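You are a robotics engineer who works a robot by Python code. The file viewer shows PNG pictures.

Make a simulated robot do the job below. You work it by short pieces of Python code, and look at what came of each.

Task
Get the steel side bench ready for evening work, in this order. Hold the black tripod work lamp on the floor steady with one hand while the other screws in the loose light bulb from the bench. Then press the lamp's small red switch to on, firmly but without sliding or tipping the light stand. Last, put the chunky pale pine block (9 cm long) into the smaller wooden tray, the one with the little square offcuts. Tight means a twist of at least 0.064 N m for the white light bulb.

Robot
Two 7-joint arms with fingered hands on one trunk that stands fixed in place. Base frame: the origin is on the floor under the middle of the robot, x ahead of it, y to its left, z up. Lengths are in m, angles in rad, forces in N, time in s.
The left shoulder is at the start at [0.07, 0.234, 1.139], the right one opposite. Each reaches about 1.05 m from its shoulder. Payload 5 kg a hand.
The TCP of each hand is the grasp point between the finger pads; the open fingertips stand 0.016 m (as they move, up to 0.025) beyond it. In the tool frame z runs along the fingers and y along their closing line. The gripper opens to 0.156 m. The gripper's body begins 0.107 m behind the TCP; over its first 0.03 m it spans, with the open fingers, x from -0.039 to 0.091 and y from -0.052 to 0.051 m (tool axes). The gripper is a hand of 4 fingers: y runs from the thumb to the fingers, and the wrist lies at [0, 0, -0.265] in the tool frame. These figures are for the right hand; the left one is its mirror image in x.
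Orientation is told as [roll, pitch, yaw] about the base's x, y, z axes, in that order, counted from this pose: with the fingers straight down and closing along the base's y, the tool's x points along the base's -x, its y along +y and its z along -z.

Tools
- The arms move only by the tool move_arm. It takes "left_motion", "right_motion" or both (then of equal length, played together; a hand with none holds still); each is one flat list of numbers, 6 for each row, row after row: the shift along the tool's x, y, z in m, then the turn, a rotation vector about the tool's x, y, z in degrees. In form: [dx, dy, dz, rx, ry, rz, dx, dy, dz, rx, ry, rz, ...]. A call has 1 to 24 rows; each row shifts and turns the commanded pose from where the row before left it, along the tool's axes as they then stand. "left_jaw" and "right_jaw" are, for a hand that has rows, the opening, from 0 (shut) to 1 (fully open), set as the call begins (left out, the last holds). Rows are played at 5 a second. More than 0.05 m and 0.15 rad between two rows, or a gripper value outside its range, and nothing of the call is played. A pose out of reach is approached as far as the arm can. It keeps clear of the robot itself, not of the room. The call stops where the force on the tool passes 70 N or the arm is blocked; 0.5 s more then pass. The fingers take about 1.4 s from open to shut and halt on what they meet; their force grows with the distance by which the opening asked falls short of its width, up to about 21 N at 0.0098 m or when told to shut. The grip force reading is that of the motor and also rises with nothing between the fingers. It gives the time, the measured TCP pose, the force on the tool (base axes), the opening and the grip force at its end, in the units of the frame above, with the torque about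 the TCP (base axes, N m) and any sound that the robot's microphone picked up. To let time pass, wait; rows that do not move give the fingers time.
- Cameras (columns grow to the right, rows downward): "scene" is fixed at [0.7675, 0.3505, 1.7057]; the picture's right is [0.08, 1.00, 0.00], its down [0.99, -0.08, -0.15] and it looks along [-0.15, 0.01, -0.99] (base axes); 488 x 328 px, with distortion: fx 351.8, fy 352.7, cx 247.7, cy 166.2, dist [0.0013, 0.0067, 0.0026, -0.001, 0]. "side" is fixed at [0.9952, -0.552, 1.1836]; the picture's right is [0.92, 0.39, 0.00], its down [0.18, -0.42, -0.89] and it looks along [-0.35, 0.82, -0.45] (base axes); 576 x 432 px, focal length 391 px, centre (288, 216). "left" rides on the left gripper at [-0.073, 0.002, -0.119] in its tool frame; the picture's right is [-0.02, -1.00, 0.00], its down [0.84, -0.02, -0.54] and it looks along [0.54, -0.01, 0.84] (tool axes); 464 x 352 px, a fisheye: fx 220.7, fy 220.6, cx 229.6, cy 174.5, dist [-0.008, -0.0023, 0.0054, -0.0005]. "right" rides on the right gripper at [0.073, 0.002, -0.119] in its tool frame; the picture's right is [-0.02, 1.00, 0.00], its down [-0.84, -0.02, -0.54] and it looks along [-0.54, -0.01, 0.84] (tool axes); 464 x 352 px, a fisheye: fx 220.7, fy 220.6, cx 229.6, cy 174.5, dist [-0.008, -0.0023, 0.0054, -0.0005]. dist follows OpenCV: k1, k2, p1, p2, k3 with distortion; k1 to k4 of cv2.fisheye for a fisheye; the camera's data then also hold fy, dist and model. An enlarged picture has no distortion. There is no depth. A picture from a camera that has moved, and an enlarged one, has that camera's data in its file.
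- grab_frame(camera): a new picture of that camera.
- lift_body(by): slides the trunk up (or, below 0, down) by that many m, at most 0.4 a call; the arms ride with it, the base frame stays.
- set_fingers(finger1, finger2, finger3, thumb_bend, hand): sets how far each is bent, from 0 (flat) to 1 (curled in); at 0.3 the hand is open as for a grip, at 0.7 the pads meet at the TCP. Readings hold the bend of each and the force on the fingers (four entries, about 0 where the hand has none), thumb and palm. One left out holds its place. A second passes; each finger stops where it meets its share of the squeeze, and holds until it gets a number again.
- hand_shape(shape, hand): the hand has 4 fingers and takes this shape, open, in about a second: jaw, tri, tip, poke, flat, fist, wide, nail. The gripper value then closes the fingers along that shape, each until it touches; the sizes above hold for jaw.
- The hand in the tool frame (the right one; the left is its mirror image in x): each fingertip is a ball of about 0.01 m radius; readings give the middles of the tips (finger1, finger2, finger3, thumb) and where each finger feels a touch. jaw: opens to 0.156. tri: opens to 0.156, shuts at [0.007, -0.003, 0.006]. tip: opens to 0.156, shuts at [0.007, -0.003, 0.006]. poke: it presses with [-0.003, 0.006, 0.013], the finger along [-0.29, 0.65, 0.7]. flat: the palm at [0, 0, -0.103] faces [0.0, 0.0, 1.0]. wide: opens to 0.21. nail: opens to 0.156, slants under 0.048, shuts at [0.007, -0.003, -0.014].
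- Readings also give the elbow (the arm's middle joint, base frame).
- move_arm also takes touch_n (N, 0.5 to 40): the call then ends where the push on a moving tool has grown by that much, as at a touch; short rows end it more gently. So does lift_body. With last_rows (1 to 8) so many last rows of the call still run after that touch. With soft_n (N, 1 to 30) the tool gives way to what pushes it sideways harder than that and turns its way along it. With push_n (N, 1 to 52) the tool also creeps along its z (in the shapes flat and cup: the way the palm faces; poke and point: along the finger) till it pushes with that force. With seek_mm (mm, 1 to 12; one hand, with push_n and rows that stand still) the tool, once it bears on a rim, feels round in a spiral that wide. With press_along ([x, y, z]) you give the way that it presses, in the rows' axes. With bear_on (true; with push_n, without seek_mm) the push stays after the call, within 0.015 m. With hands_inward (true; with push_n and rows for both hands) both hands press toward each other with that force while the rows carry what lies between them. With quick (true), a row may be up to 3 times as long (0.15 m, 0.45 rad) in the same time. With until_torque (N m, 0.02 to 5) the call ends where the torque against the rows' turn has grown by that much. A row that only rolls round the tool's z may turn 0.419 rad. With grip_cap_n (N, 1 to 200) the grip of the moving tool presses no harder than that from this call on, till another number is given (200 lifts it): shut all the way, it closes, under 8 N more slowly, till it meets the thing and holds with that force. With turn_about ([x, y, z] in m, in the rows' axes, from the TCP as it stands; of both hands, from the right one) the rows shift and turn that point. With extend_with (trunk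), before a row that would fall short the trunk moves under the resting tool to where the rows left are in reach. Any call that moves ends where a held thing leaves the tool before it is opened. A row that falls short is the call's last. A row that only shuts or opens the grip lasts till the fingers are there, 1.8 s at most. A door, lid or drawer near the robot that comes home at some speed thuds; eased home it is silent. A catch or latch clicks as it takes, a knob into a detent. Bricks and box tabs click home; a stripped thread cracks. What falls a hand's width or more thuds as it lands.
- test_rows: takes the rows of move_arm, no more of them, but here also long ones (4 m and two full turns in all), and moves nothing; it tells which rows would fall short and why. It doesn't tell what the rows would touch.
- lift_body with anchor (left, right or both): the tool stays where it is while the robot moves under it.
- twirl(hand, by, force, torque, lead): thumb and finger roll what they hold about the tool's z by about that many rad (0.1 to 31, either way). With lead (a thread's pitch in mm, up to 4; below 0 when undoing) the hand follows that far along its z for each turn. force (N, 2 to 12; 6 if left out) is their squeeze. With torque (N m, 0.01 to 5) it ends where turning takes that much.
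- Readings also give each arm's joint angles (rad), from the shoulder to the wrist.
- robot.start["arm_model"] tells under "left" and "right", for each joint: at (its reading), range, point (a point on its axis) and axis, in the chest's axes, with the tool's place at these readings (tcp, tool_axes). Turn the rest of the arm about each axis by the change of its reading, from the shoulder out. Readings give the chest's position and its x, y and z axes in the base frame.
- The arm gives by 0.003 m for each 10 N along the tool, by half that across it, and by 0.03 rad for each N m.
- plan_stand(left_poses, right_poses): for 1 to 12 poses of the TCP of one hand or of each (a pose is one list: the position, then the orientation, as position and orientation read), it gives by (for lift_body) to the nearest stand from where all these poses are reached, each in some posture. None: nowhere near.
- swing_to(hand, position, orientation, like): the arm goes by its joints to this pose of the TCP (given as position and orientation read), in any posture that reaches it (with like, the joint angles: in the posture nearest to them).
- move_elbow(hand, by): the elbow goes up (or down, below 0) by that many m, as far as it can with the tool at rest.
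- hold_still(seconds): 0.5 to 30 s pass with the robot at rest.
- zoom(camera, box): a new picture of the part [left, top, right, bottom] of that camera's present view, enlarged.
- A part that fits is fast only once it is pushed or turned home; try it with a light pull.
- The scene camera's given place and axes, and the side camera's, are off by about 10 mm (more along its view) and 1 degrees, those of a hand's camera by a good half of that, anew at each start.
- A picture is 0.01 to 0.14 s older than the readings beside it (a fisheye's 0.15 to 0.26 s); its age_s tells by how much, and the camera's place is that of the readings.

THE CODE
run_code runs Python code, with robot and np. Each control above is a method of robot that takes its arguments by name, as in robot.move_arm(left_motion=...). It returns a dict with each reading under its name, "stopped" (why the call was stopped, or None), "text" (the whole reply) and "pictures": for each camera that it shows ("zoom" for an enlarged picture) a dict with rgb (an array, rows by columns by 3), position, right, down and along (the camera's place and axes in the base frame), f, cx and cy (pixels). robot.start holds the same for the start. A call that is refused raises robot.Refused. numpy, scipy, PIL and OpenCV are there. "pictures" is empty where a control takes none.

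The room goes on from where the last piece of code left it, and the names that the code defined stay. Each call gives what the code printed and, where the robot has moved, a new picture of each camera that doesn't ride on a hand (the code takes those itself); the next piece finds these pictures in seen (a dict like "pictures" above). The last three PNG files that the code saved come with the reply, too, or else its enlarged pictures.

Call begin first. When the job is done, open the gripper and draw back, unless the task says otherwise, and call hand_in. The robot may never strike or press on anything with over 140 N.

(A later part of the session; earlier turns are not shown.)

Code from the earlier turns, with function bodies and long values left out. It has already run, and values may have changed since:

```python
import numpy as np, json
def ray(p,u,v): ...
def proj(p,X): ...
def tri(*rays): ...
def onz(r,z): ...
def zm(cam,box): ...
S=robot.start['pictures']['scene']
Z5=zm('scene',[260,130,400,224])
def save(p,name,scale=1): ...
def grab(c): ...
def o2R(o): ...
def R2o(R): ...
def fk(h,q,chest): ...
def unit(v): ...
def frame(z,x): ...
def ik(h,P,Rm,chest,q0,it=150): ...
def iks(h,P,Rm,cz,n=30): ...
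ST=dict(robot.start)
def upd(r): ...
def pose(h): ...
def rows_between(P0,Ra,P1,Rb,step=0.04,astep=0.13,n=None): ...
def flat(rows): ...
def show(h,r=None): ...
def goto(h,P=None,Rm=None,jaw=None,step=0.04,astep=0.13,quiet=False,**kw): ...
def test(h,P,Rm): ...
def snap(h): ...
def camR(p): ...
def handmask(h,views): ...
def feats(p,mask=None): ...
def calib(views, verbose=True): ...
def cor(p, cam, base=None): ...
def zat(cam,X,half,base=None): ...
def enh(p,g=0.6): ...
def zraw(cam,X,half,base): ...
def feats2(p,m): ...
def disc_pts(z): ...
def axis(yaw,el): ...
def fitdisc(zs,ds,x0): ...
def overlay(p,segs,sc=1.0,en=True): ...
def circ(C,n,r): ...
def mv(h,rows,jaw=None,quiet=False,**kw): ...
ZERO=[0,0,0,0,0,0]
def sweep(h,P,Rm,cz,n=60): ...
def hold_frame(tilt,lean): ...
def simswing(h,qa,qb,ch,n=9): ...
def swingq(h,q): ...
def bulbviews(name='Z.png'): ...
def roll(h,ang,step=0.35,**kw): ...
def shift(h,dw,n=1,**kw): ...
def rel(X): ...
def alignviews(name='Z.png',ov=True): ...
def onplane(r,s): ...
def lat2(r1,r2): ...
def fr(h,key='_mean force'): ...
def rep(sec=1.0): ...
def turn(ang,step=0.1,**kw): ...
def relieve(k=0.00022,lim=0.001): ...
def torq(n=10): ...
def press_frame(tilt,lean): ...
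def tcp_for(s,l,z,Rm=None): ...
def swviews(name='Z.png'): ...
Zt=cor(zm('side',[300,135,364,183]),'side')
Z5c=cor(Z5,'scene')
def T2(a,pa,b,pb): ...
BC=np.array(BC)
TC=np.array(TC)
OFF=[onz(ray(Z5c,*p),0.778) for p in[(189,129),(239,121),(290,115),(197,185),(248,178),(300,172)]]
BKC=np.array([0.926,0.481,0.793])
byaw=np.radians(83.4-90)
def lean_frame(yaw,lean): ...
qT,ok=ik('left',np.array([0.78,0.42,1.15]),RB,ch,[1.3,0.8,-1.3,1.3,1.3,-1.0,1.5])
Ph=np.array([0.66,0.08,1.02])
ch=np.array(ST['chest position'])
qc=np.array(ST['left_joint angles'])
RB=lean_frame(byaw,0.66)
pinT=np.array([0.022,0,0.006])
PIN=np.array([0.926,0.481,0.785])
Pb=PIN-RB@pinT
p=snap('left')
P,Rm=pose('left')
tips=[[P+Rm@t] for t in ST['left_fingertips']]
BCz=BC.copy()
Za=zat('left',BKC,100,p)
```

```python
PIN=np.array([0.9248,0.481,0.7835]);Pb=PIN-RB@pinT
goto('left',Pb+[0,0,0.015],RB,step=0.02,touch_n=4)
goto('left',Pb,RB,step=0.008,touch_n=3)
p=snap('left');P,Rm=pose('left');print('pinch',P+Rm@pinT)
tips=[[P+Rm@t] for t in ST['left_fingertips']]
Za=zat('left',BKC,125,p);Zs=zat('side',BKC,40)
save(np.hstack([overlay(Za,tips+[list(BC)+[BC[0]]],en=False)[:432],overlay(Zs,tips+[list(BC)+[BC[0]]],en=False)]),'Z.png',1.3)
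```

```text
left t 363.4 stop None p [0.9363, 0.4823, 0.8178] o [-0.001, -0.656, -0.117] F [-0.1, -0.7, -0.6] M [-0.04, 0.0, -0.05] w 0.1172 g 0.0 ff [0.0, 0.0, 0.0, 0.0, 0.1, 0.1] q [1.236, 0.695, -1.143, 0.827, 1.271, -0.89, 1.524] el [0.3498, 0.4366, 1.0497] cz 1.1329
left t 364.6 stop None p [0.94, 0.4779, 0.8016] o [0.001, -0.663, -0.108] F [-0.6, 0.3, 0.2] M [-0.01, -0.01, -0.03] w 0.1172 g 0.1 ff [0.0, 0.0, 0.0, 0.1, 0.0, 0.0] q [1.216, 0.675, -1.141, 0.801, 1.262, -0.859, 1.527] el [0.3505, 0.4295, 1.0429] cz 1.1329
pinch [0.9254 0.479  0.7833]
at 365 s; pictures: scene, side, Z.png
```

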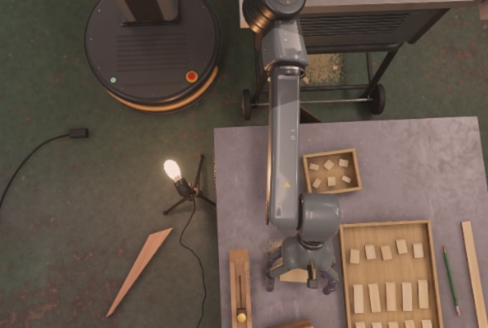

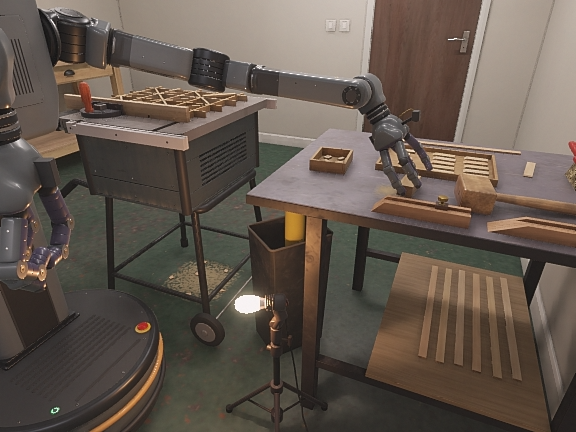

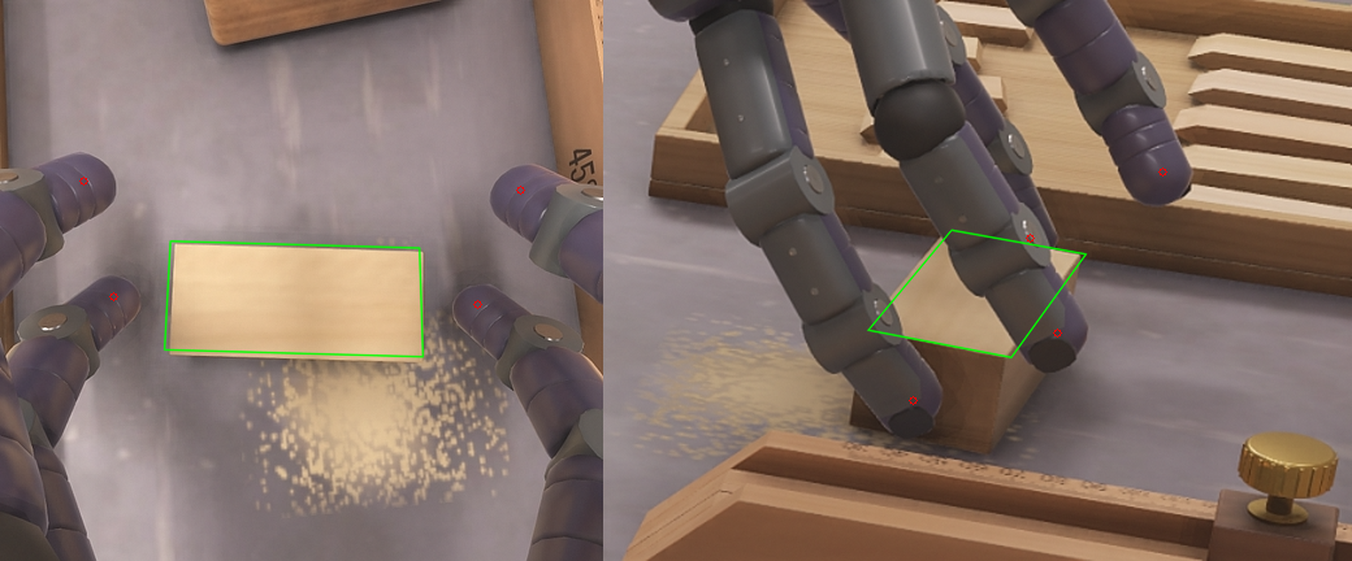

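```python
mv('left',[ZERO]*8,jaw=0.47,grip_cap_n=10);print(ST['left_fingertips'],ST.get('left_touch'))
ff=ST['left_finger forces']
if min(ff[1],ff[2])>2:
    shift('left',[0,0,0.035],5);print(ST['left_fingertips'],ST.get('left_touch'))
p=snap('left');P,Rm=pose('left');print(ST['left_mean force'])
Za=zat('left',P+Rm@pinT,125,p);Zs=zat('side',P+Rm@pinT,45)
save(np.hstack([Za['rgb'][:432],Zs['rgb']]),'Z.png',1.3)
```

```text
left t 368.4 stop None p [0.9389, 0.4775, 0.8017] o [0.001, -0.663, -0.108] F [0.8, -0.2, 0.1] M [0.0, 0.0, -0.02] w 0.077 g 0.1 ff [0.0, 12.4, 12.4, 0.1, 0.0, 0.0] q [1.215, 0.679, -1.141, 0.808, 1.26, -0.859, 1.531] el [0.3514, 0.4323, 1.0439] cz 1.1329
[[-0.022, 0.0462, 0.0069], [0.0217, 0.0519, 0.0063], [0.022, -0.0517, 0.0073], [-0.0217, -0.046, 0.0057]] [None, [0.0217, 0.0457, 0.0075], [0.0221, -0.0449, 0.007], None]
left t 370.1 stop None p [0.9396, 0.4797, 0.8355] o [0.0, -0.664, -0.11] F [0.1, 0.5, -0.6] M [-0.04, -0.01, 0.0] w 0.0763 g 0.0 ff [0.0, 22.2, 22.0, 0.0, 0.1, 0.0] q [1.267, 0.712, -1.175, 0.857, 1.279, -0.901, 1.56] el [0.3469, 0.4425, 1.058] cz 1.1298
[[-0.022, 0.0462, 0.0069], [0.0218, 0.0512, 0.0058], [0.0219, -0.0521, 0.0064], [-0.0217, -0.046, 0.0057]] [None, [0.0223, 0.045, 0.0062], [0.0223, -0.0449, 0.0061], None]
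[0.12, 0.13, -0.69]
at 371 s; pictures: scene, side, Z.png
```

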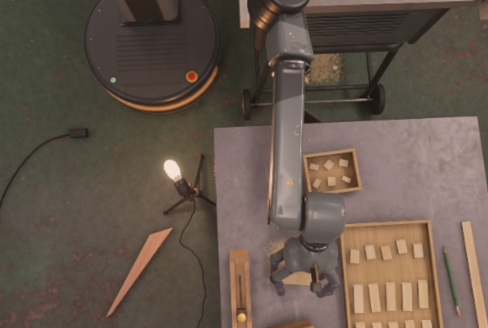

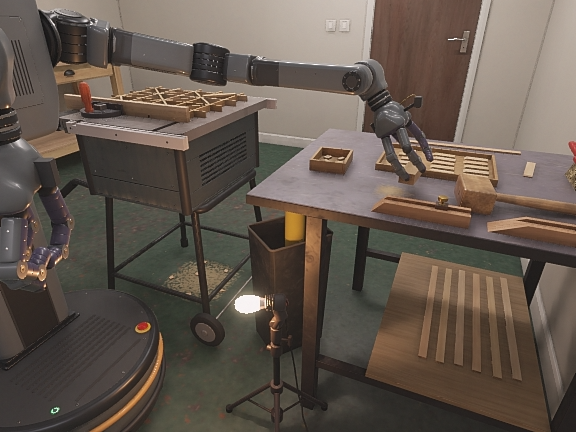

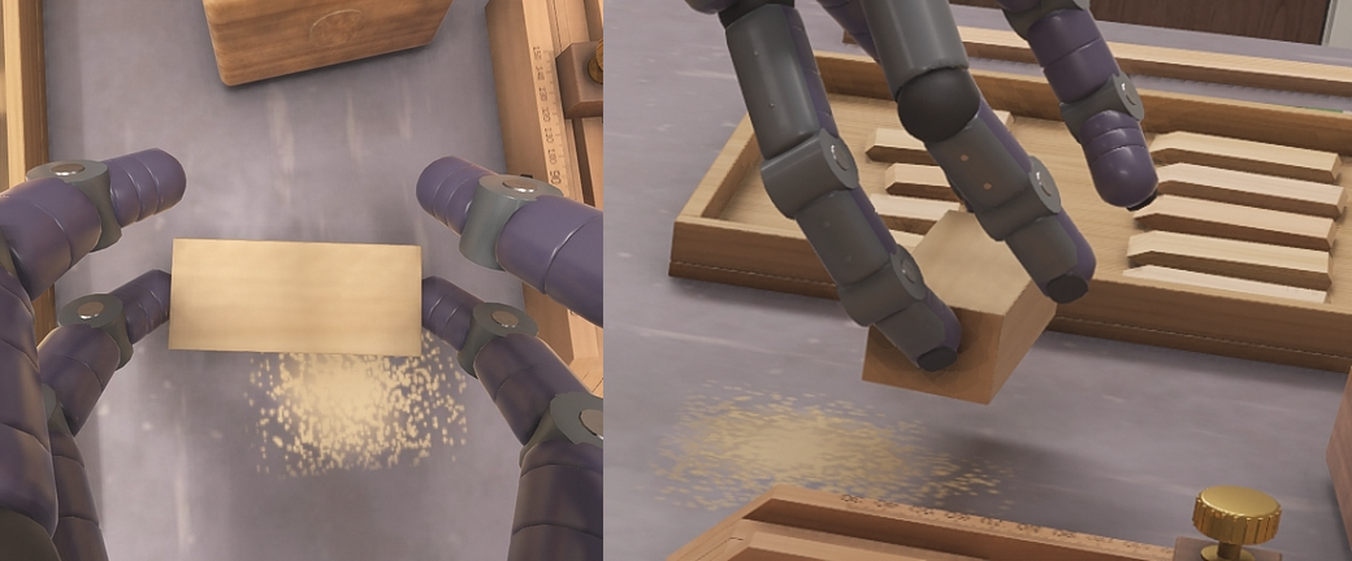

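```python
PIN2=np.array([0.735,0.412,0.7835])
goto('left',PIN2-RB@pinT+[0,0,0.035],RB,step=0.02)
goto('left',PIN2-RB@pinT+[0,0,0.010],RB,step=0.01,touch_n=3)
P,Rm=pose('left');d=Rm.T@np.array([0,0,-0.001])
r=mv('left',[list(d)+[0,0,0]]*16,touch_n=2.5)
p=snap('left');P,Rm=pose('left');print(P+Rm@pinT,ST['left_mean force'])
Za=zat('left',P+Rm@pinT,125,p);Zs=zat('side',P+Rm@pinT,45)
save(np.hstack([Za['rgb'][:432],Zs['rgb']]),'Z.png',1.3)
```

```text
left t 373.3 stop None p [0.7472, 0.4088, 0.8366] o [0.005, -0.659, -0.116] F [0.0, -0.6, -0.9] M [-0.02, -0.01, 0.01] w 0.0763 g 0.0 ff [0.0, 25.9, 25.9, 0.0, 0.1, 0.0] q [1.016, 1.318, -1.19, 1.885, 1.047, -0.881, 2.15] el [0.1774, 0.5655, 1.076] cz 1.1266
left t 374.9 stop None p [0.7498, 0.4131, 0.8119] o [0.002, -0.656, -0.116] F [-0.2, -1.1, 0.2] M [-0.01, 0.01, 0.0] w 0.0763 g 0.0 ff [0.1, 25.9, 26.0, 0.0, 0.1, 0.0] q [0.984, 1.302, -1.203, 1.857, 1.019, -0.84, 2.154] el [0.1782, 0.564, 1.0661] cz 1.1266
left t 378.5 stop stopped in row 15 (left hand): the force on the tool changed by as much as was asked; the commanded pose now lies on the row's line, as far along as the tool got p [0.748, 0.4123, 0.7997] o [0.0, -0.658, -0.115] F [-0.2, 0.3, 1.3] M [-0.06, 0.01, 0.0] w 0.0763 g 0.1 ff [0.0, 25.8, 25.9, 0.1, 0.0, 0.0] q [0.979, 1.295, -1.229, 1.843, 1.002, -0.812, 2.166] el [0.1818, 0.5642, 1.0676] cz 1.1293
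[0.7344 0.4138 0.7815] [0.39, -0.24, 1.05]
at 379 s; pictures: scene, side, Z.png
```

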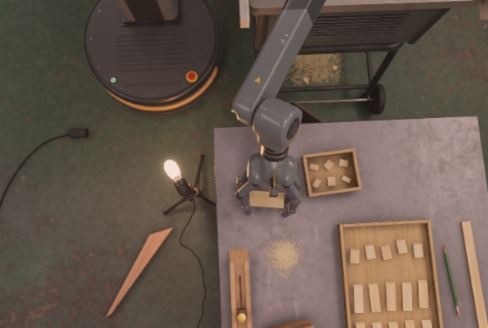

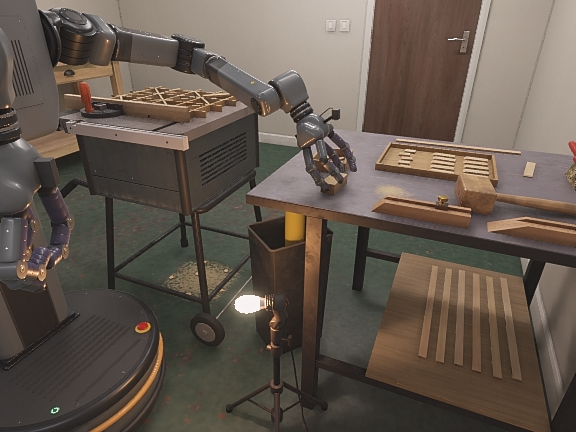

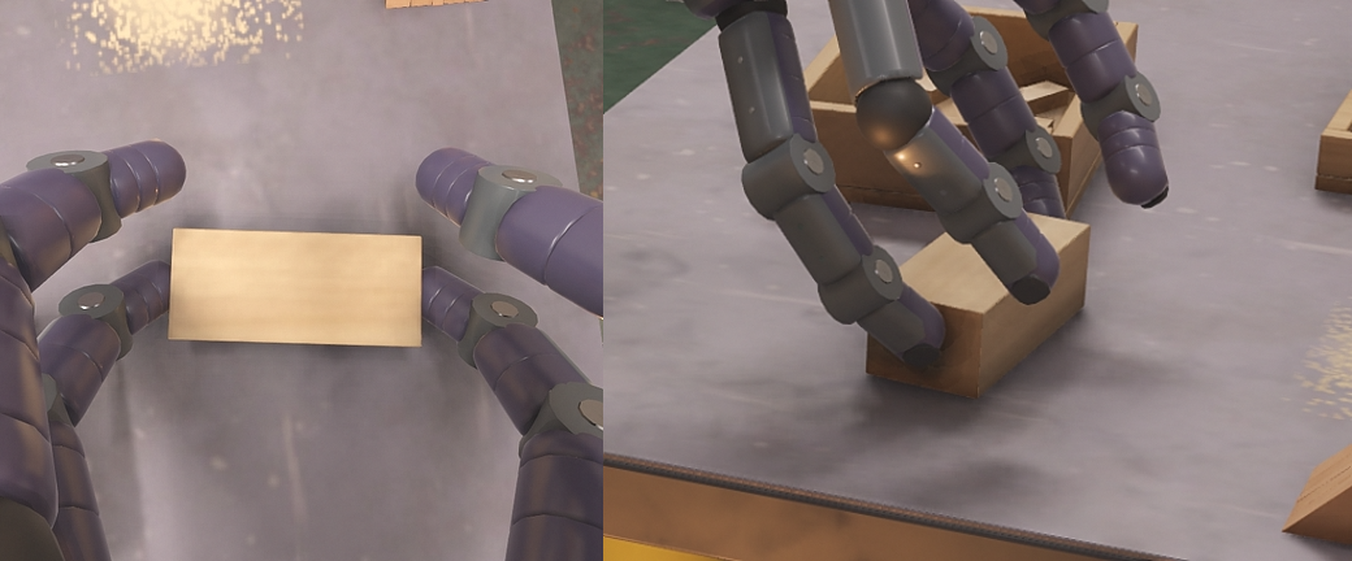

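```python
mv('left',[ZERO]*4,jaw=0.74)
shift('left',[0,0,0.09],4)
RG=o2R([0,0,np.radians(-96.6)])
BK2=np.array([0.7344,0.4138,0.79])
test('left',[BK2[0],BK2[1],0.87],RG)
goto('left',[BK2[0],BK2[1],0.87],RG,jaw=0.45)
p=snap('left');P,Rm=pose('left')
Za=zat('left',BK2,75,p);Zs=zat('side',BK2,40)
save(np.hstack([Za['rgb'][:432],Zs['rgb']]),'Z.png',1.3)
```

```text
left t 381.7 stop None p [0.7481, 0.4123, 0.7994] o [0.003, -0.657, -0.117] F [0.6, -0.6, -1.0] M [0.0, 0.02, 0.0] w 0.1121 g 0.0 ff [0.0, 0.1, 0.0, 0.0, 0.1, 0.1] q [0.979, 1.295, -1.229, 1.843, 0.998, -0.812, 2.168] el [0.1818, 0.5642, 1.0676] cz 1.1293
left t 383.1 stop None p [0.7486, 0.4132, 0.8892] o [0.003, -0.657, -0.117] F [-0.1, -0.2, 0.2] M [0.04, -0.01, 0.0] w 0.1121 g 0.0 ff [0.1, 0.0, 0.0, 0.0, 0.0, 0.0] q [1.065, 1.326, -1.131, 1.899, 1.124, -0.972, 2.103] el [0.1773, 0.5681, 1.0898] cz 1.1293
every row is in reach
left fingertips at the last pose, as now bent (base frame): [[0.798, 0.383, 0.865], [0.804, 0.427, 0.865], [0.671, 0.442, 0.864], [0.665, 0.399, 0.864]]
left t 386.2 stop None p [0.7357, 0.4136, 0.8719] o [0.007, -0.002, -1.69] F [-0.1, -0.3, 0.2] M [-0.01, -0.03, -0.02] w 0.0694 g 0.1 ff [0.0, 0.0, 0.1, 0.1, 0.0, 0.0] q [1.339, 0.902, -1.229, 1.349, 1.396, -1.686, 0.291] el [0.3063, 0.4885, 1.0902] cz 1.1355
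at 387 s; pictures: scene, side, Z.png
```

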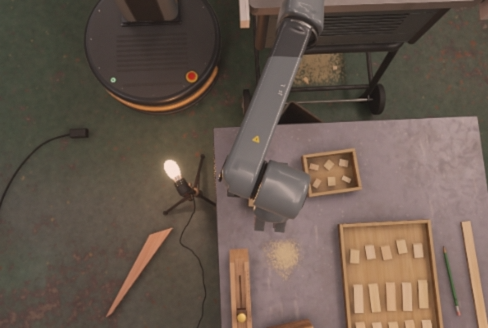

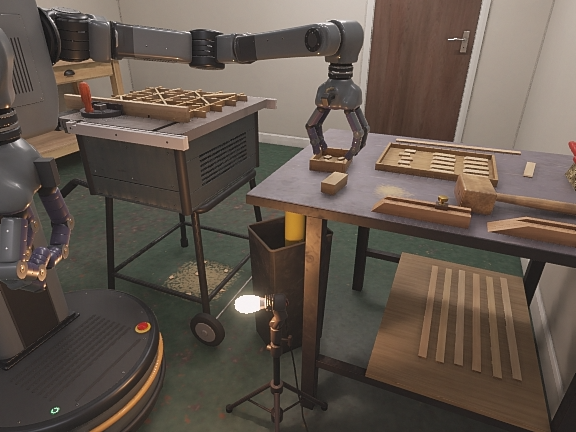

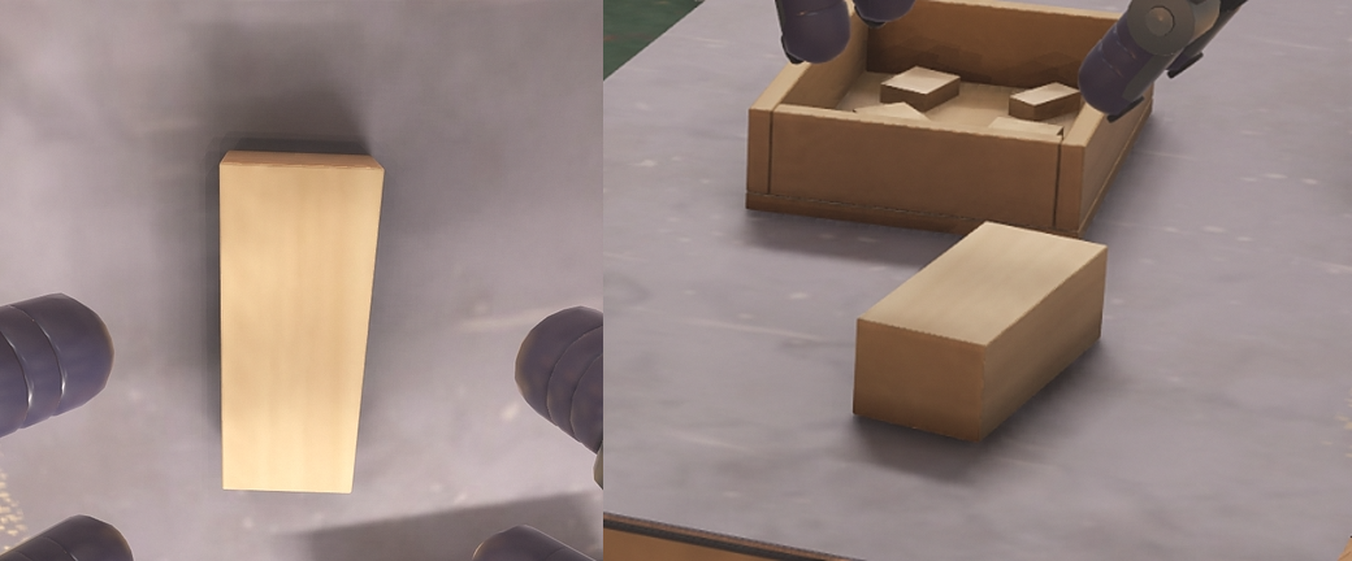

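```python
pts=[(220,163),(384,168),(352,492),(223,489)]
for z in(0.788,0.792,0.796):
    C=np.array([onz(ray(Za,u/1.3,v/1.3),z) for u,v in pts]);print(z,C.mean(0),[np.linalg.norm(C[i]-C[(i+1)%4]).round(4) for i in range(4)],np.degrees(np.arctan2(*(C[2]-C[1]+C[3]-C[0])[[1,0]])))
sp=[(987,345),(857,319),(986,221),(1107,245)]
print(np.array([tri(ray(Za,u/1.3,v/1.3),ray(Zs,a/1.3-464,b/1.3))[0] for (u,v),(a,b) in zip(pts,sp)]))
RT=o2R([0,0,np.radians(4.55-90)])
goto('left',[0.674,0.591,0.88],RT)
p=snap('left');P,Rm=pose('left')
Zt2=zat('left',[0.674,0.591,0.79],105,p)
save(overlay(Zt2,[list(TC)+[TC[0]]]+[[o] for o in OFF],en=False),'Z.png',2)
```

```text
0.788 [0.7352 0.4154 0.788 ] [np.float64(0.0403), np.float64(0.091), np.float64(0.0405), np.float64(0.0911)] 82.91205959088472
0.792 [0.7352 0.4141 0.792 ] [np.float64(0.0395), np.float64(0.0892), np.float64(0.0397), np.float64(0.0893)] 82.91205959088471
0.796 [0.7351 0.4128 0.796 ] [np.float64(0.0387), np.float64(0.0874), np.float64(0.0389), np.float64(0.0875)] 82.91205959088474
[[0.7502 0.3677 0.7916]
 [0.7109 0.3725 0.7913]
 [0.7217 0.462  0.7902]
 [0.7609 0.4571 0.7903]]
left t 388.3 stop None p [0.6731, 0.59, 0.8784] o [-0.003, -0.004, -1.491] F [-0.8, -0.8, -0.4] M [-0.01, 0.0, -0.01] w 0.0694 g 0.0 ff [0.0, 0.0, 0.1, 0.1, 0.1, 0.1] q [1.339, 1.138, -1.213, 1.279, 1.438, -1.682, 0.197] el [0.2413, 0.5399, 1.1006] cz 1.13
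at 389 s; pictures: scene, side, Z.png
```

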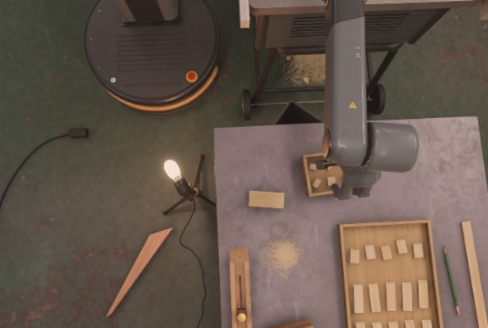

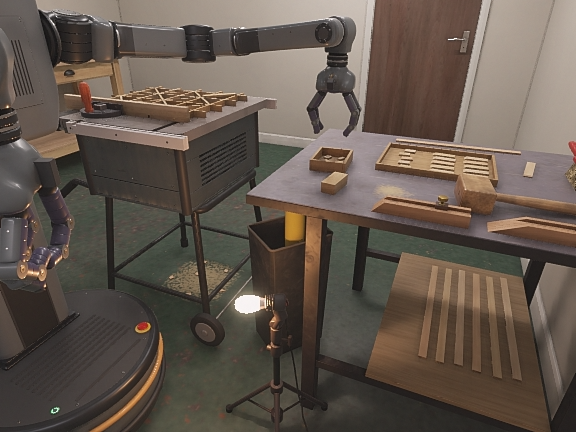

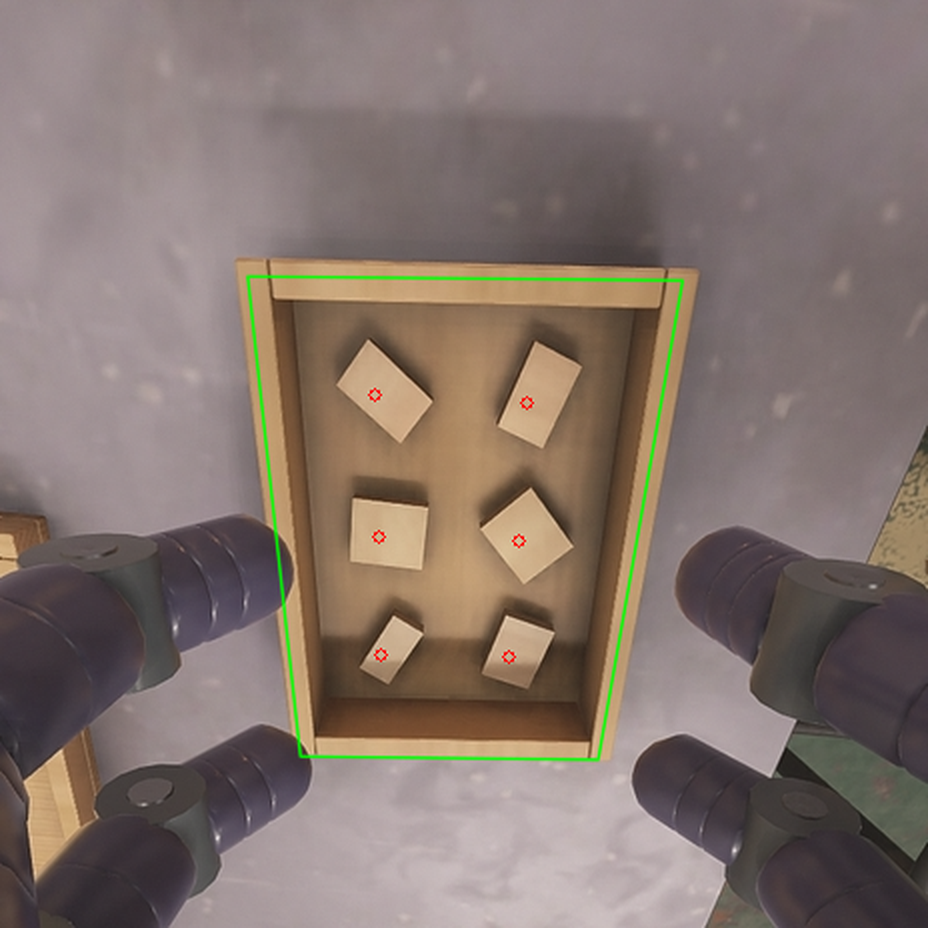

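```python
tp=[(699,269),(611,760),(299,758),(236,259)]
sp=[(795,266),(915,125),(1268,160),(1180,310)];cp=[(149,88),(330,65),(354,198),(171,222)]
for (u,v),s,c in zip(tp,sp,cp):
    print(tri(ray(Zt2,u/2,v/2),ray(Zt,s[0]/1.2-576,s[1]/1.2)),tri(ray(Zt2,u/2,v/2),ray(Z5c,*c))[0])
for z in(0.794,0.798,0.802):
    C=np.array([onz(ray(Zt2,u/2,v/2),z) for u,v in tp]);print(z,C.mean(0),[np.linalg.norm(C[i]-C[(i+1)%4]).round(4) for i in range(4)],np.degrees(np.arctan2(*(C[1]-C[0]+C[2]-C[3])[[1,0]])))
print('offcuts',tri(ray(Zt2,518/2,651/2),ray(Zt,992/1.2-576,233/1.2)),tri(ray(Zt2,391/2,649/2),ray(Zt,1136/1.2-576,250/1.2)))
print('inner',[onz(ray(Zt2,u/2,v/2),0.797) for u,v in[(661,306),(589,742),(315,737),(273,297)]])
```

```text
(array([0.6261, 0.5142, 0.7961]), array([0.0019, 0.0019])) [0.6286 0.5141 0.8086]
(array([0.6133, 0.656 , 0.7934]), array([0.0022, 0.0022])) [0.6158 0.6518 0.8016]
(array([0.722 , 0.6678, 0.7918]), array([0.001, 0.001])) [0.7191 0.6619 0.8002]
(array([0.7346, 0.5234, 0.7948]), array([0.0008, 0.0008])) [0.7299 0.5228 0.8096]
0.794 [0.6724 0.5895 0.794 ] [np.float64(0.1422), np.float64(0.1099), np.float64(0.1432), np.float64(0.1109)] 95.13715394410407
0.798 [0.6726 0.5882 0.798 ] [np.float64(0.1394), np.float64(0.1077), np.float64(0.1404), np.float64(0.1087)] 95.13715394410404
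0.802 [0.6729 0.587  0.802 ] [np.float64(0.1366), np.float64(0.1056), np.float64(0.1376), np.float64(0.1066)] 95.13715394410407
offcuts (array([0.6487, 0.6275, 0.7723]), array([0.0016, 0.0016])) (array([0.6928, 0.6317, 0.7713]), array([0.001, 0.001]))
inner [array([0.6314, 0.522 , 0.797 ]), array([0.6216, 0.6469, 0.797 ]), array([0.7147, 0.6545, 0.797 ]), array([0.7249, 0.5298, 0.797 ])]
at 389 s; pictures: none, as the robot has not moved
```

```python
BK2=np.array([0.7354,0.4146,0.791]);RG=o2R([0,0,np.radians(83.0-180)])
goto('left',[BK2[0],BK2[1],0.86],RG)
goto('left',[BK2[0],BK2[1],0.81],RG,step=0.02,touch_n=4)
goto('left',[BK2[0],BK2[1],0.789],RG,step=0.008,touch_n=3)
p=snap('left');P,Rm=pose('left');print(P)
tips=[[P+Rm@t] for t in ST['left_fingertips']]
Za=zat('left',BK2,100,p);Zs=zat('side',BK2,36)
save(np.hstack([overlay(Za,tips,en=False)[:432],overlay(Zs,tips,en=False)]),'Z.png',1.3)
```

```text
left t 390.3 stop None p [0.7357, 0.4148, 0.8606] o [-0.002, 0.01, -1.694] F [1.0, -0.2, -0.2] M [0.01, -0.01, 0.02] w 0.0694 g 0.1 ff [0.0, 0.0, 0.0, 0.1, 0.0, 0.1] q [1.339, 0.894, -1.241, 1.339, 1.389, -1.684, 0.288] el [0.3102, 0.4886, 1.084] cz 1.1301
left t 392.7 stop None p [0.7364, 0.4153, 0.8112] o [-0.005, -0.004, -1.694] F [-0.9, -0.1, 0.5] M [0.02, 0.02, -0.01] w 0.0694 g 0.2 ff [0.0, 0.0, 0.0, 0.0, 0.0, 0.1] q [1.269, 0.89, -1.246, 1.319, 1.372, -1.609, 0.274] el [0.306, 0.4851, 1.0689] cz 1.1301
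left t 394.0 stop None p [0.7345, 0.4137, 0.7868] o [0.006, -0.003, -1.694] F [0.0, 0.0, 0.1] M [0.01, -0.01, -0.02] w 0.0694 g 0.1 ff [0.0, 0.1, 0.1, 0.1, 0.0, 0.1] q [1.246, 0.894, -1.272, 1.325, 1.367, -1.555, 0.279] el [0.3049, 0.4887, 1.0625] cz 1.1303
[0.7345 0.4136 0.7871]
at 395 s; pictures: scene, side, Z.png
```

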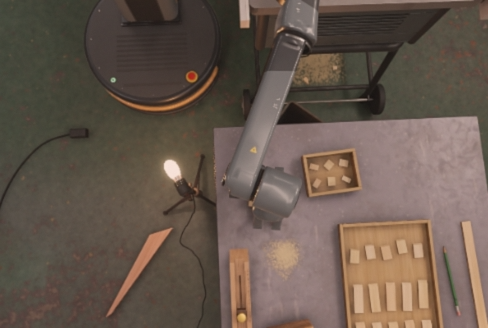

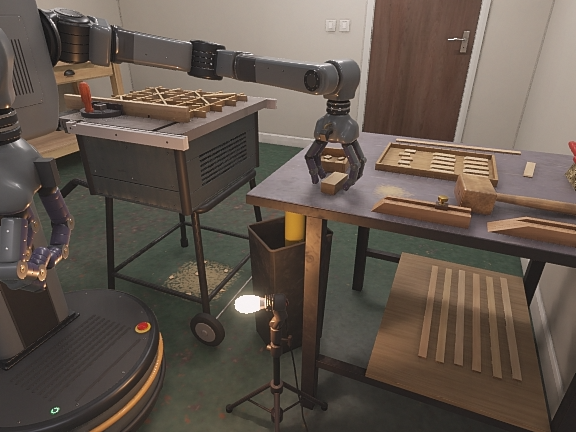

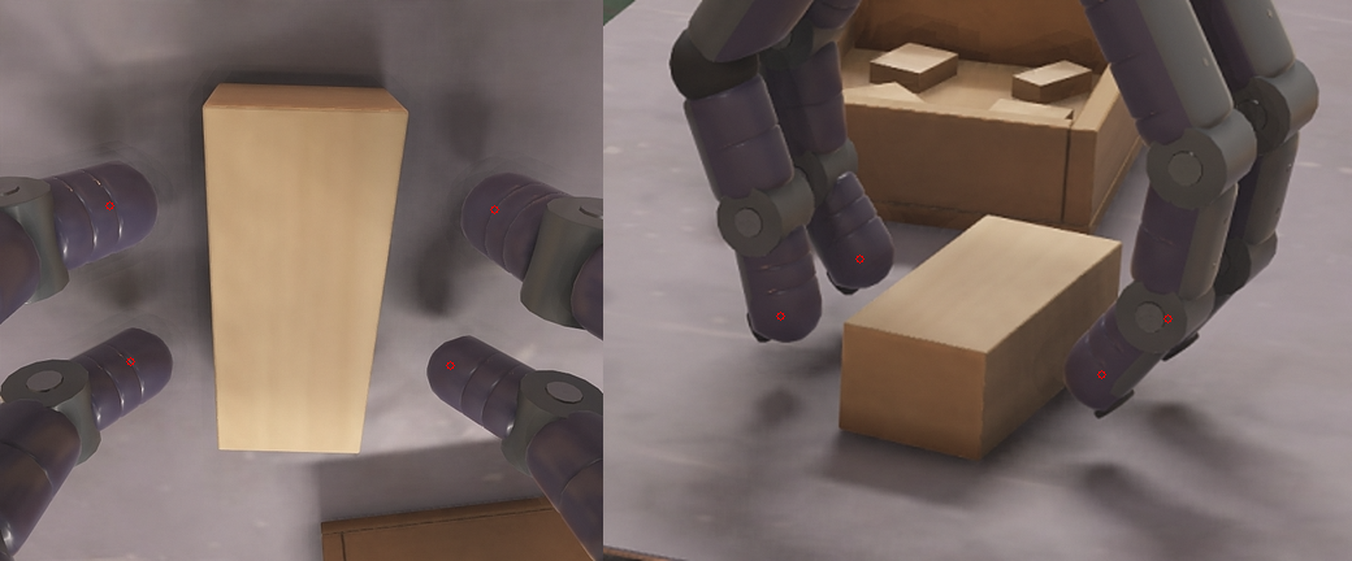

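```python
shift('left',[0.0007,0.0005,0.002],1,quiet=True)
mv('left',[ZERO]*8,jaw=0.0,grip_cap_n=8);print(ST['left_fingertips'],ST.get('left_touch'))
ff=ST['left_finger forces'];Pg=pose('left')[0];print(Pg)
if min(ff[0],ff[1],ff[2],ff[4])>1.5:
    shift('left',[0,0,0.065],6)
    RT=o2R([0,0,np.radians(95-180)]);TCN=np.array([0.6728,0.589])
    goto('left',[*TCN,0.855],RT,step=0.02,astep=0.06)
    goto('left',[*TCN,0.835],RT,step=0.01,touch_n=3)
p=snap('left');P,Rm=pose('left');print(P,ST['left_mean force'])
Za=zat('left',[0.673,0.589,0.80],125,p);Zs=zat('side',[0.673,0.589,0.81],36)
save(np.hstack([Za['rgb'][:432],Zs['rgb']]),'Z.png',1.3)
```

```text
left t 397.9 stop None p [0.7337, 0.4142, 0.789] o [0.005, -0.003, -1.692] F [-0.1, -0.5, 0.2] M [-0.02, 0.0, 0.0] w 0.0337 g 8.1 ff [7.7, 7.6, 6.6, 0.1, 8.8, 0.0] q [1.248, 0.895, -1.271, 1.325, 1.367, -1.559, 0.278] el [0.3049, 0.4887, 1.0625] cz 1.1303
[[-0.0224, 0.0298, 0.0056], [0.0224, 0.0275, 0.0056], [0.0217, -0.0257, 0.0063], [-0.022, -0.0245, 0.0056]] [[-0.0219, 0.0214, 0.0055], [0.0215, 0.0212, 0.0059], [0.0217, -0.0194, 0.0063], [-0.0227, -0.0178, 0.0053]]
[0.7337 0.4142 0.789 ]
left t 399.5 stop None p [0.7348, 0.4147, 0.8526] o [0.005, -0.003, -1.693] F [-0.2, 0.1, -0.4] M [-0.03, 0.02, 0.02] w 0.0337 g 7.7 ff [7.7, 7.6, 6.5, 0.1, 8.7, 0.1] q [1.312, 0.904, -1.222, 1.347, 1.384, -1.667, 0.284] el [0.3086, 0.4889, 1.082] cz 1.1302
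left t 402.0 stop None p [0.6722, 0.5881, 0.8558] o [0.004, -0.003, -1.481] F [1.0, 0.6, 0.1] M [-0.03, -0.01, -0.02] w 0.0337 g 7.4 ff [7.7, 7.7, 6.7, 0.0, 8.7, 0.1] q [1.281, 1.14, -1.187, 1.29, 1.424, -1.648, 0.211] el [0.2418, 0.5401, 1.0899] cz 1.1299
left t 403.2 stop None p [0.6735, 0.5895, 0.8365] o [0.002, -0.001, -1.481] F [-0.7, -0.4, -1.1] M [-0.01, -0.01, -0.01] w 0.0337 g 8.2 ff [7.7, 7.6, 6.6, 0.0, 8.7, 0.0] q [1.255, 1.134, -1.203, 1.281, 1.422, -1.606, 0.208] el [0.2413, 0.5401, 1.0893] cz 1.1315
[0.6735 0.5896 0.8365] [-0.01, 0.45, -0.35]
at 404 s; pictures: scene, side, Z.png
```

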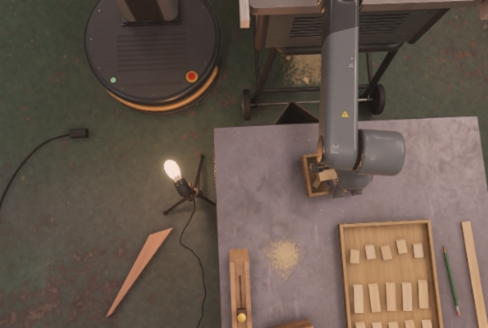

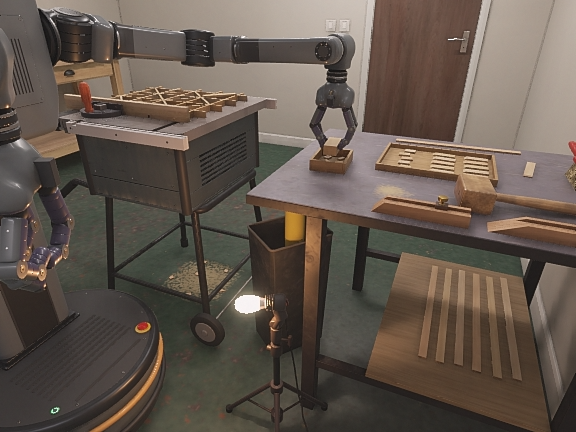

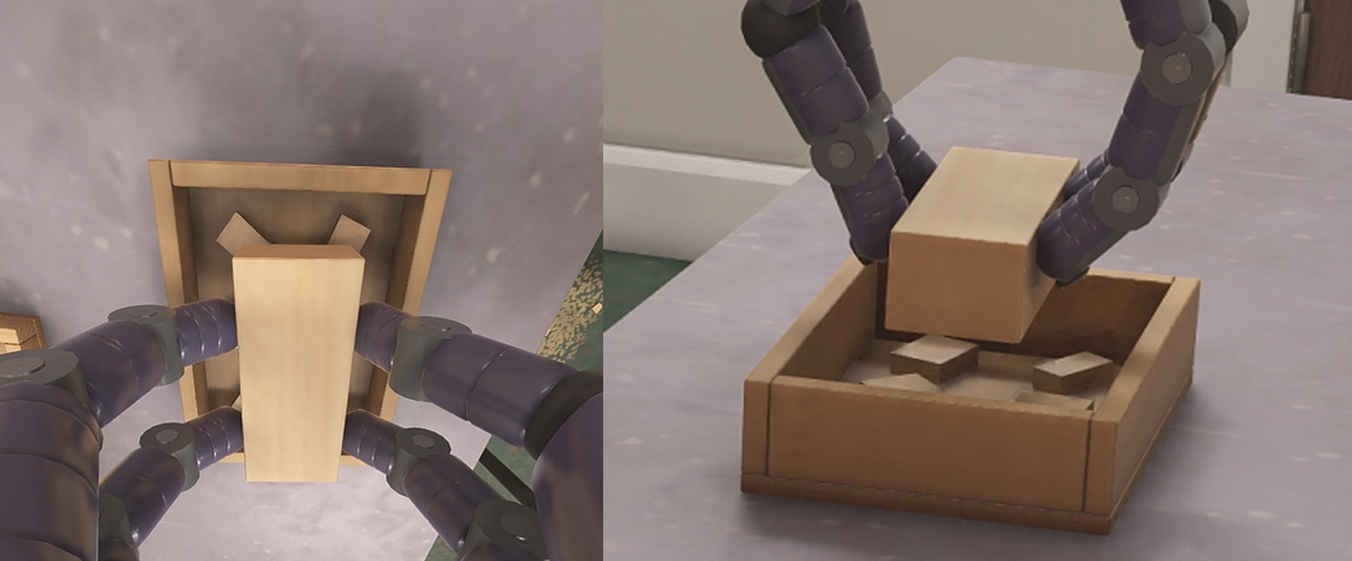

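```python
mv('left',[[0,0,0.005,0,0,0]]*5,touch_n=2.5)
if not ST['stopped']: r=mv('left',[[0,0,0.0008,0,0,0]]*24,touch_n=2.2)
p=snap('left');P,Rm=pose('left');print(P,ST['left_mean force'],ST.get('left_touch'),ST['left_finger forces'])
Za=zat('left',[0.673,0.589,0.80],135,p);Zs=zat('side',[0.673,0.589,0.80],32)
save(np.hstack([Za['rgb'][:432],Zs['rgb']]),'Z.png',1.3)
```

```text
left t 405.1 stop None p [0.6726, 0.5906, 0.8091] o [-0.006, 0.0, -1.479] F [0.0, 1.1, -0.6] M [0.0, -0.03, 0.02] w 0.0337 g 7.8 ff [7.8, 7.6, 6.6, 0.1, 8.7, 0.0] q [1.22, 1.122, -1.208, 1.262, 1.415, -1.573, 0.201] el [0.2441, 0.5393, 1.0829] cz 1.1315
left t 408.2 stop stopped in row 13 (left hand): the force on the tool changed by as much as was asked; the commanded pose now lies on the row's line, as far along as the tool got p [0.6734, 0.5895, 0.8018] o [-0.003, 0.001, -1.482] F [-0.3, 0.0, 0.6] M [-0.02, -0.06, 0.02] w 0.0338 g 8.1 ff [8.8, 7.4, 6.8, 0.0, 9.1, 0.1] q [1.206, 1.121, -1.208, 1.258, 1.415, -1.557, 0.201] el [0.2416, 0.5386, 1.0791] cz 1.1315
[0.6734 0.5896 0.8018] [0.56, -0.24, 1.09] [[-0.0222, 0.0213, 0.006], [0.0219, 0.0206, 0.0067], [0.0218, -0.0192, 0.0064], [-0.0217, -0.0182, 0.0067]] [8.7, 7.5, 6.9, 0.0, 9.1, 0.0]
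at 409 s; pictures: scene, side, Z.png
```

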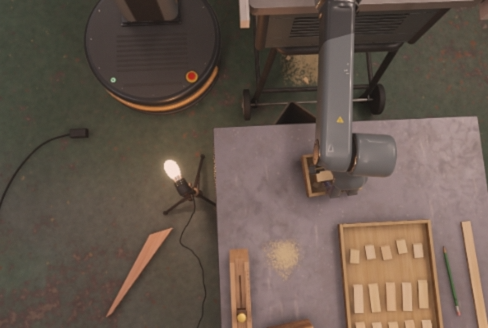

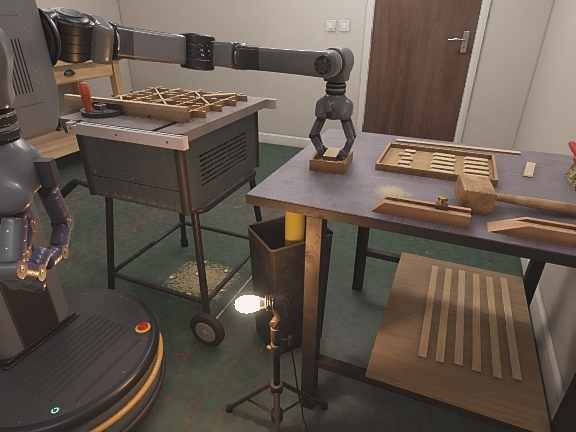

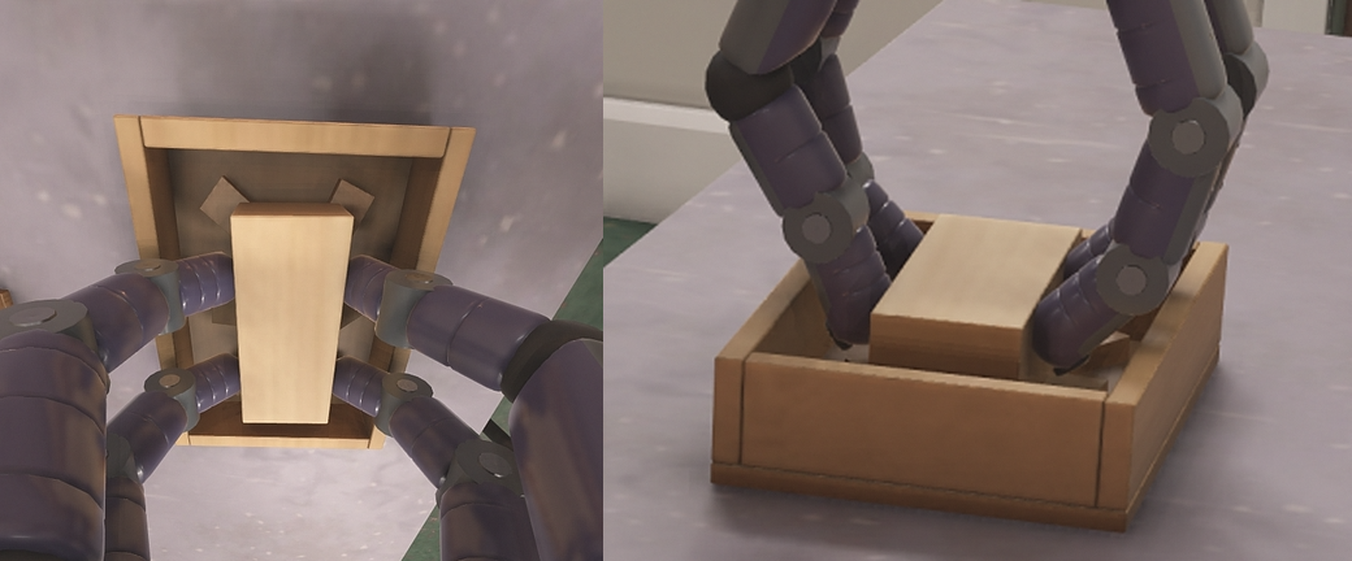

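```python
mv('left',[ZERO]*5,jaw=0.295);print(ST.get('left_touch'))
mv('left',[[0,0,-0.006,0,0,0]]*6,touch_n=4)
mv('left',[[0,0,-0.025,0,0,0]]*2)
mv('left',[ZERO]*3,jaw=1.0,grip_cap_n=200)
p=snap('left')
Za=zat('left',[0.673,0.589,0.80],90,p);Zs=zat('side',[0.673,0.589,0.80],32)
save(np.hstack([Za['rgb'][:432],Zs['rgb']]),'Z.png',1.3)
```

```text
left t 410.5 stop None p [0.6735, 0.5895, 0.8015] o [-0.004, 0.001, -1.482] F [0.7, -1.2, -0.4] M [0.0, 0.0, -0.01] w 0.045 g 0.1 ff [0.1, 0.1, 0.1, 0.1, 0.1, 0.0] q [1.208, 1.121, -1.21, 1.258, 1.414, -1.559, 0.201] el [0.2432, 0.5353, 1.0778] cz 1.1315
[[-0.0222, 0.0213, 0.006], [0.0219, 0.0206, 0.0067], [0.0218, -0.0192, 0.0064], [-0.0217, -0.0182, 0.0067]]
left t 412.5 stop None p [0.6736, 0.5898, 0.8398] o [-0.004, 0.001, -1.482] F [-0.6, 0.6, -0.1] M [-0.06, -0.01, -0.04] w 0.0448 g 0.0 ff [0.0, 0.1, 0.0, 0.0, 0.1, 0.0] q [1.248, 1.126, -1.18, 1.271, 1.41, -1.628, 0.202] el [0.2423, 0.5366, 1.0904] cz 1.1315
left t 413.3 stop None p [0.6748, 0.591, 0.8863] o [-0.004, 0.001, -1.482] F [-0.7, 0.6, 0.1] M [0.03, 0.01, 0.02] w 0.0448 g 0.0 ff [0.0, 0.0, 0.1, 0.0, 0.0, 0.0] q [1.306, 1.121, -1.143, 1.265, 1.405, -1.717, 0.199] el [0.2481, 0.5363, 1.099] cz 1.1315
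left t 415.0 stop None p [0.6746, 0.5908, 0.8865] o [-0.004, 0.001, -1.482] F [0.2, 0.3, 0.5] M [-0.01, -0.01, -0.03] w 0.1552 g 0.0 ff [0.1, 0.0, 0.0, 0.0, 0.0, 0.0] q [1.306, 1.121, -1.143, 1.267, 1.405, -1.719, 0.199] el [0.2481, 0.5363, 1.099] cz 1.1315
at 416 s; pictures: scene, side, Z.png
```

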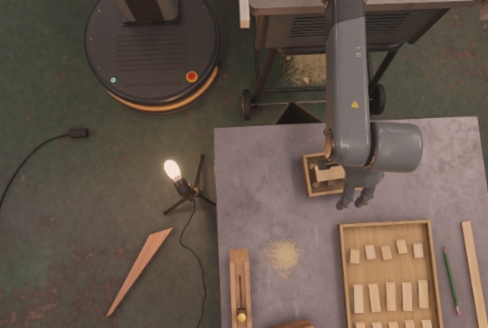

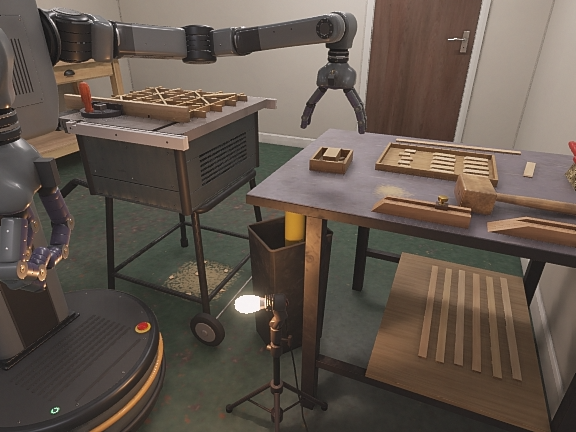

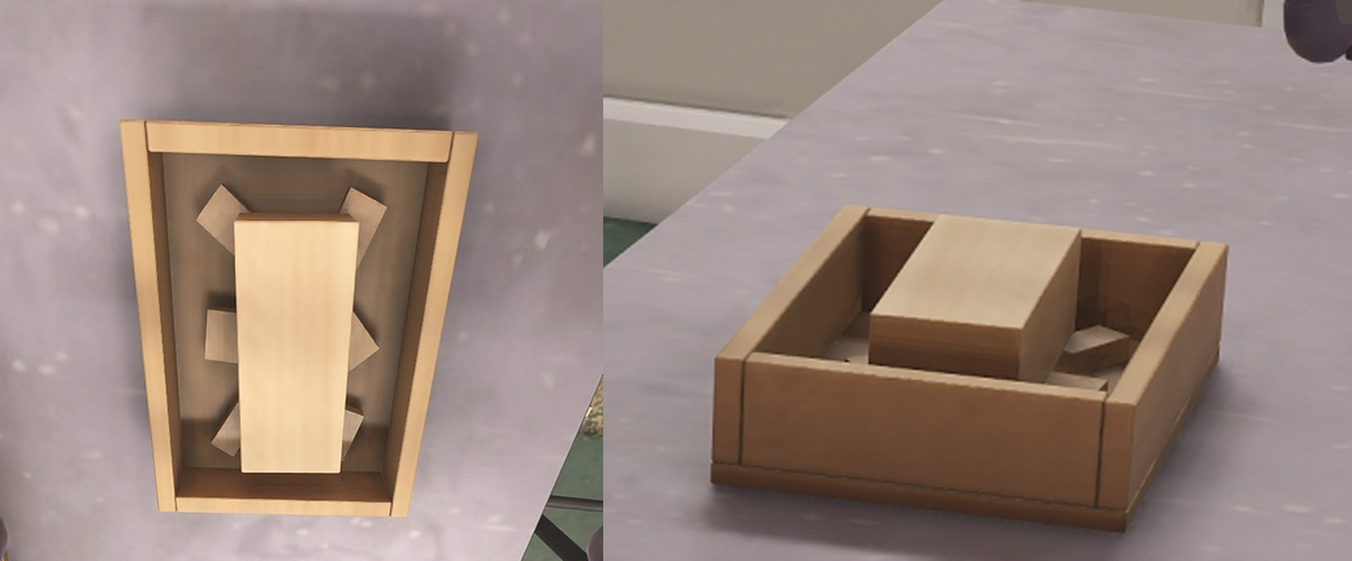

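```python
upd(robot.lift_body(by=0.12))
goto('left',[0.50,0.50,1.10],o2R([0,0,-0.9]))
upd(robot.hand_shape(shape='jaw',hand='right'));mv('right',[ZERO]*3,jaw=1.0,grip_cap_n=200)
upd(robot.hold_still(seconds=3))
Se=grab('scene');De=grab('side')
save(np.hstack([S['rgb'],Se['rgb']]),'Z.png',1.5)
Ze=zm('scene',[260,130,400,224]);Zl=zm('scene',[150,140,270,240])
save(np.hstack([Z5['rgb'][:327],Ze['rgb'][:327],Zl['rgb'][:327]]),'Z1.png')
```

```text
left t 420.3 stop None p [0.4943, 0.4996, 1.1007] o [0.0, 0.003, -0.901] F [0.4, -0.2, -0.1] M [-0.03, 0.0, 0.02] w 0.1552 g 0.1 ff [0.1, 0.0, 0.0, 0.0, 0.0, 0.0] q [1.283, 1.627, -1.016, 2.054, 1.71, -1.801, 1.119] el [0.0813, 0.5879, 1.2654] cz 1.2507
right t 422.2 stop None p [0.5507, -0.2987, 1.0068] o [-0.003, 0.006, 0.487] F [-0.6, -0.1, 0.1] M [0.03, -0.01, 0.01] w 0.1553 g 0.1 ff [0.0, 0.1, 0.0, 0.1, 0.0, 0.0] q [2.049, 1.236, -2.03, 2.15, 1.696, -1.489, -1.185] el [0.2037, -0.5576, 1.3027] cz 1.2507
at 425 s; pictures: scene, side, Z.png, Z1.png
```

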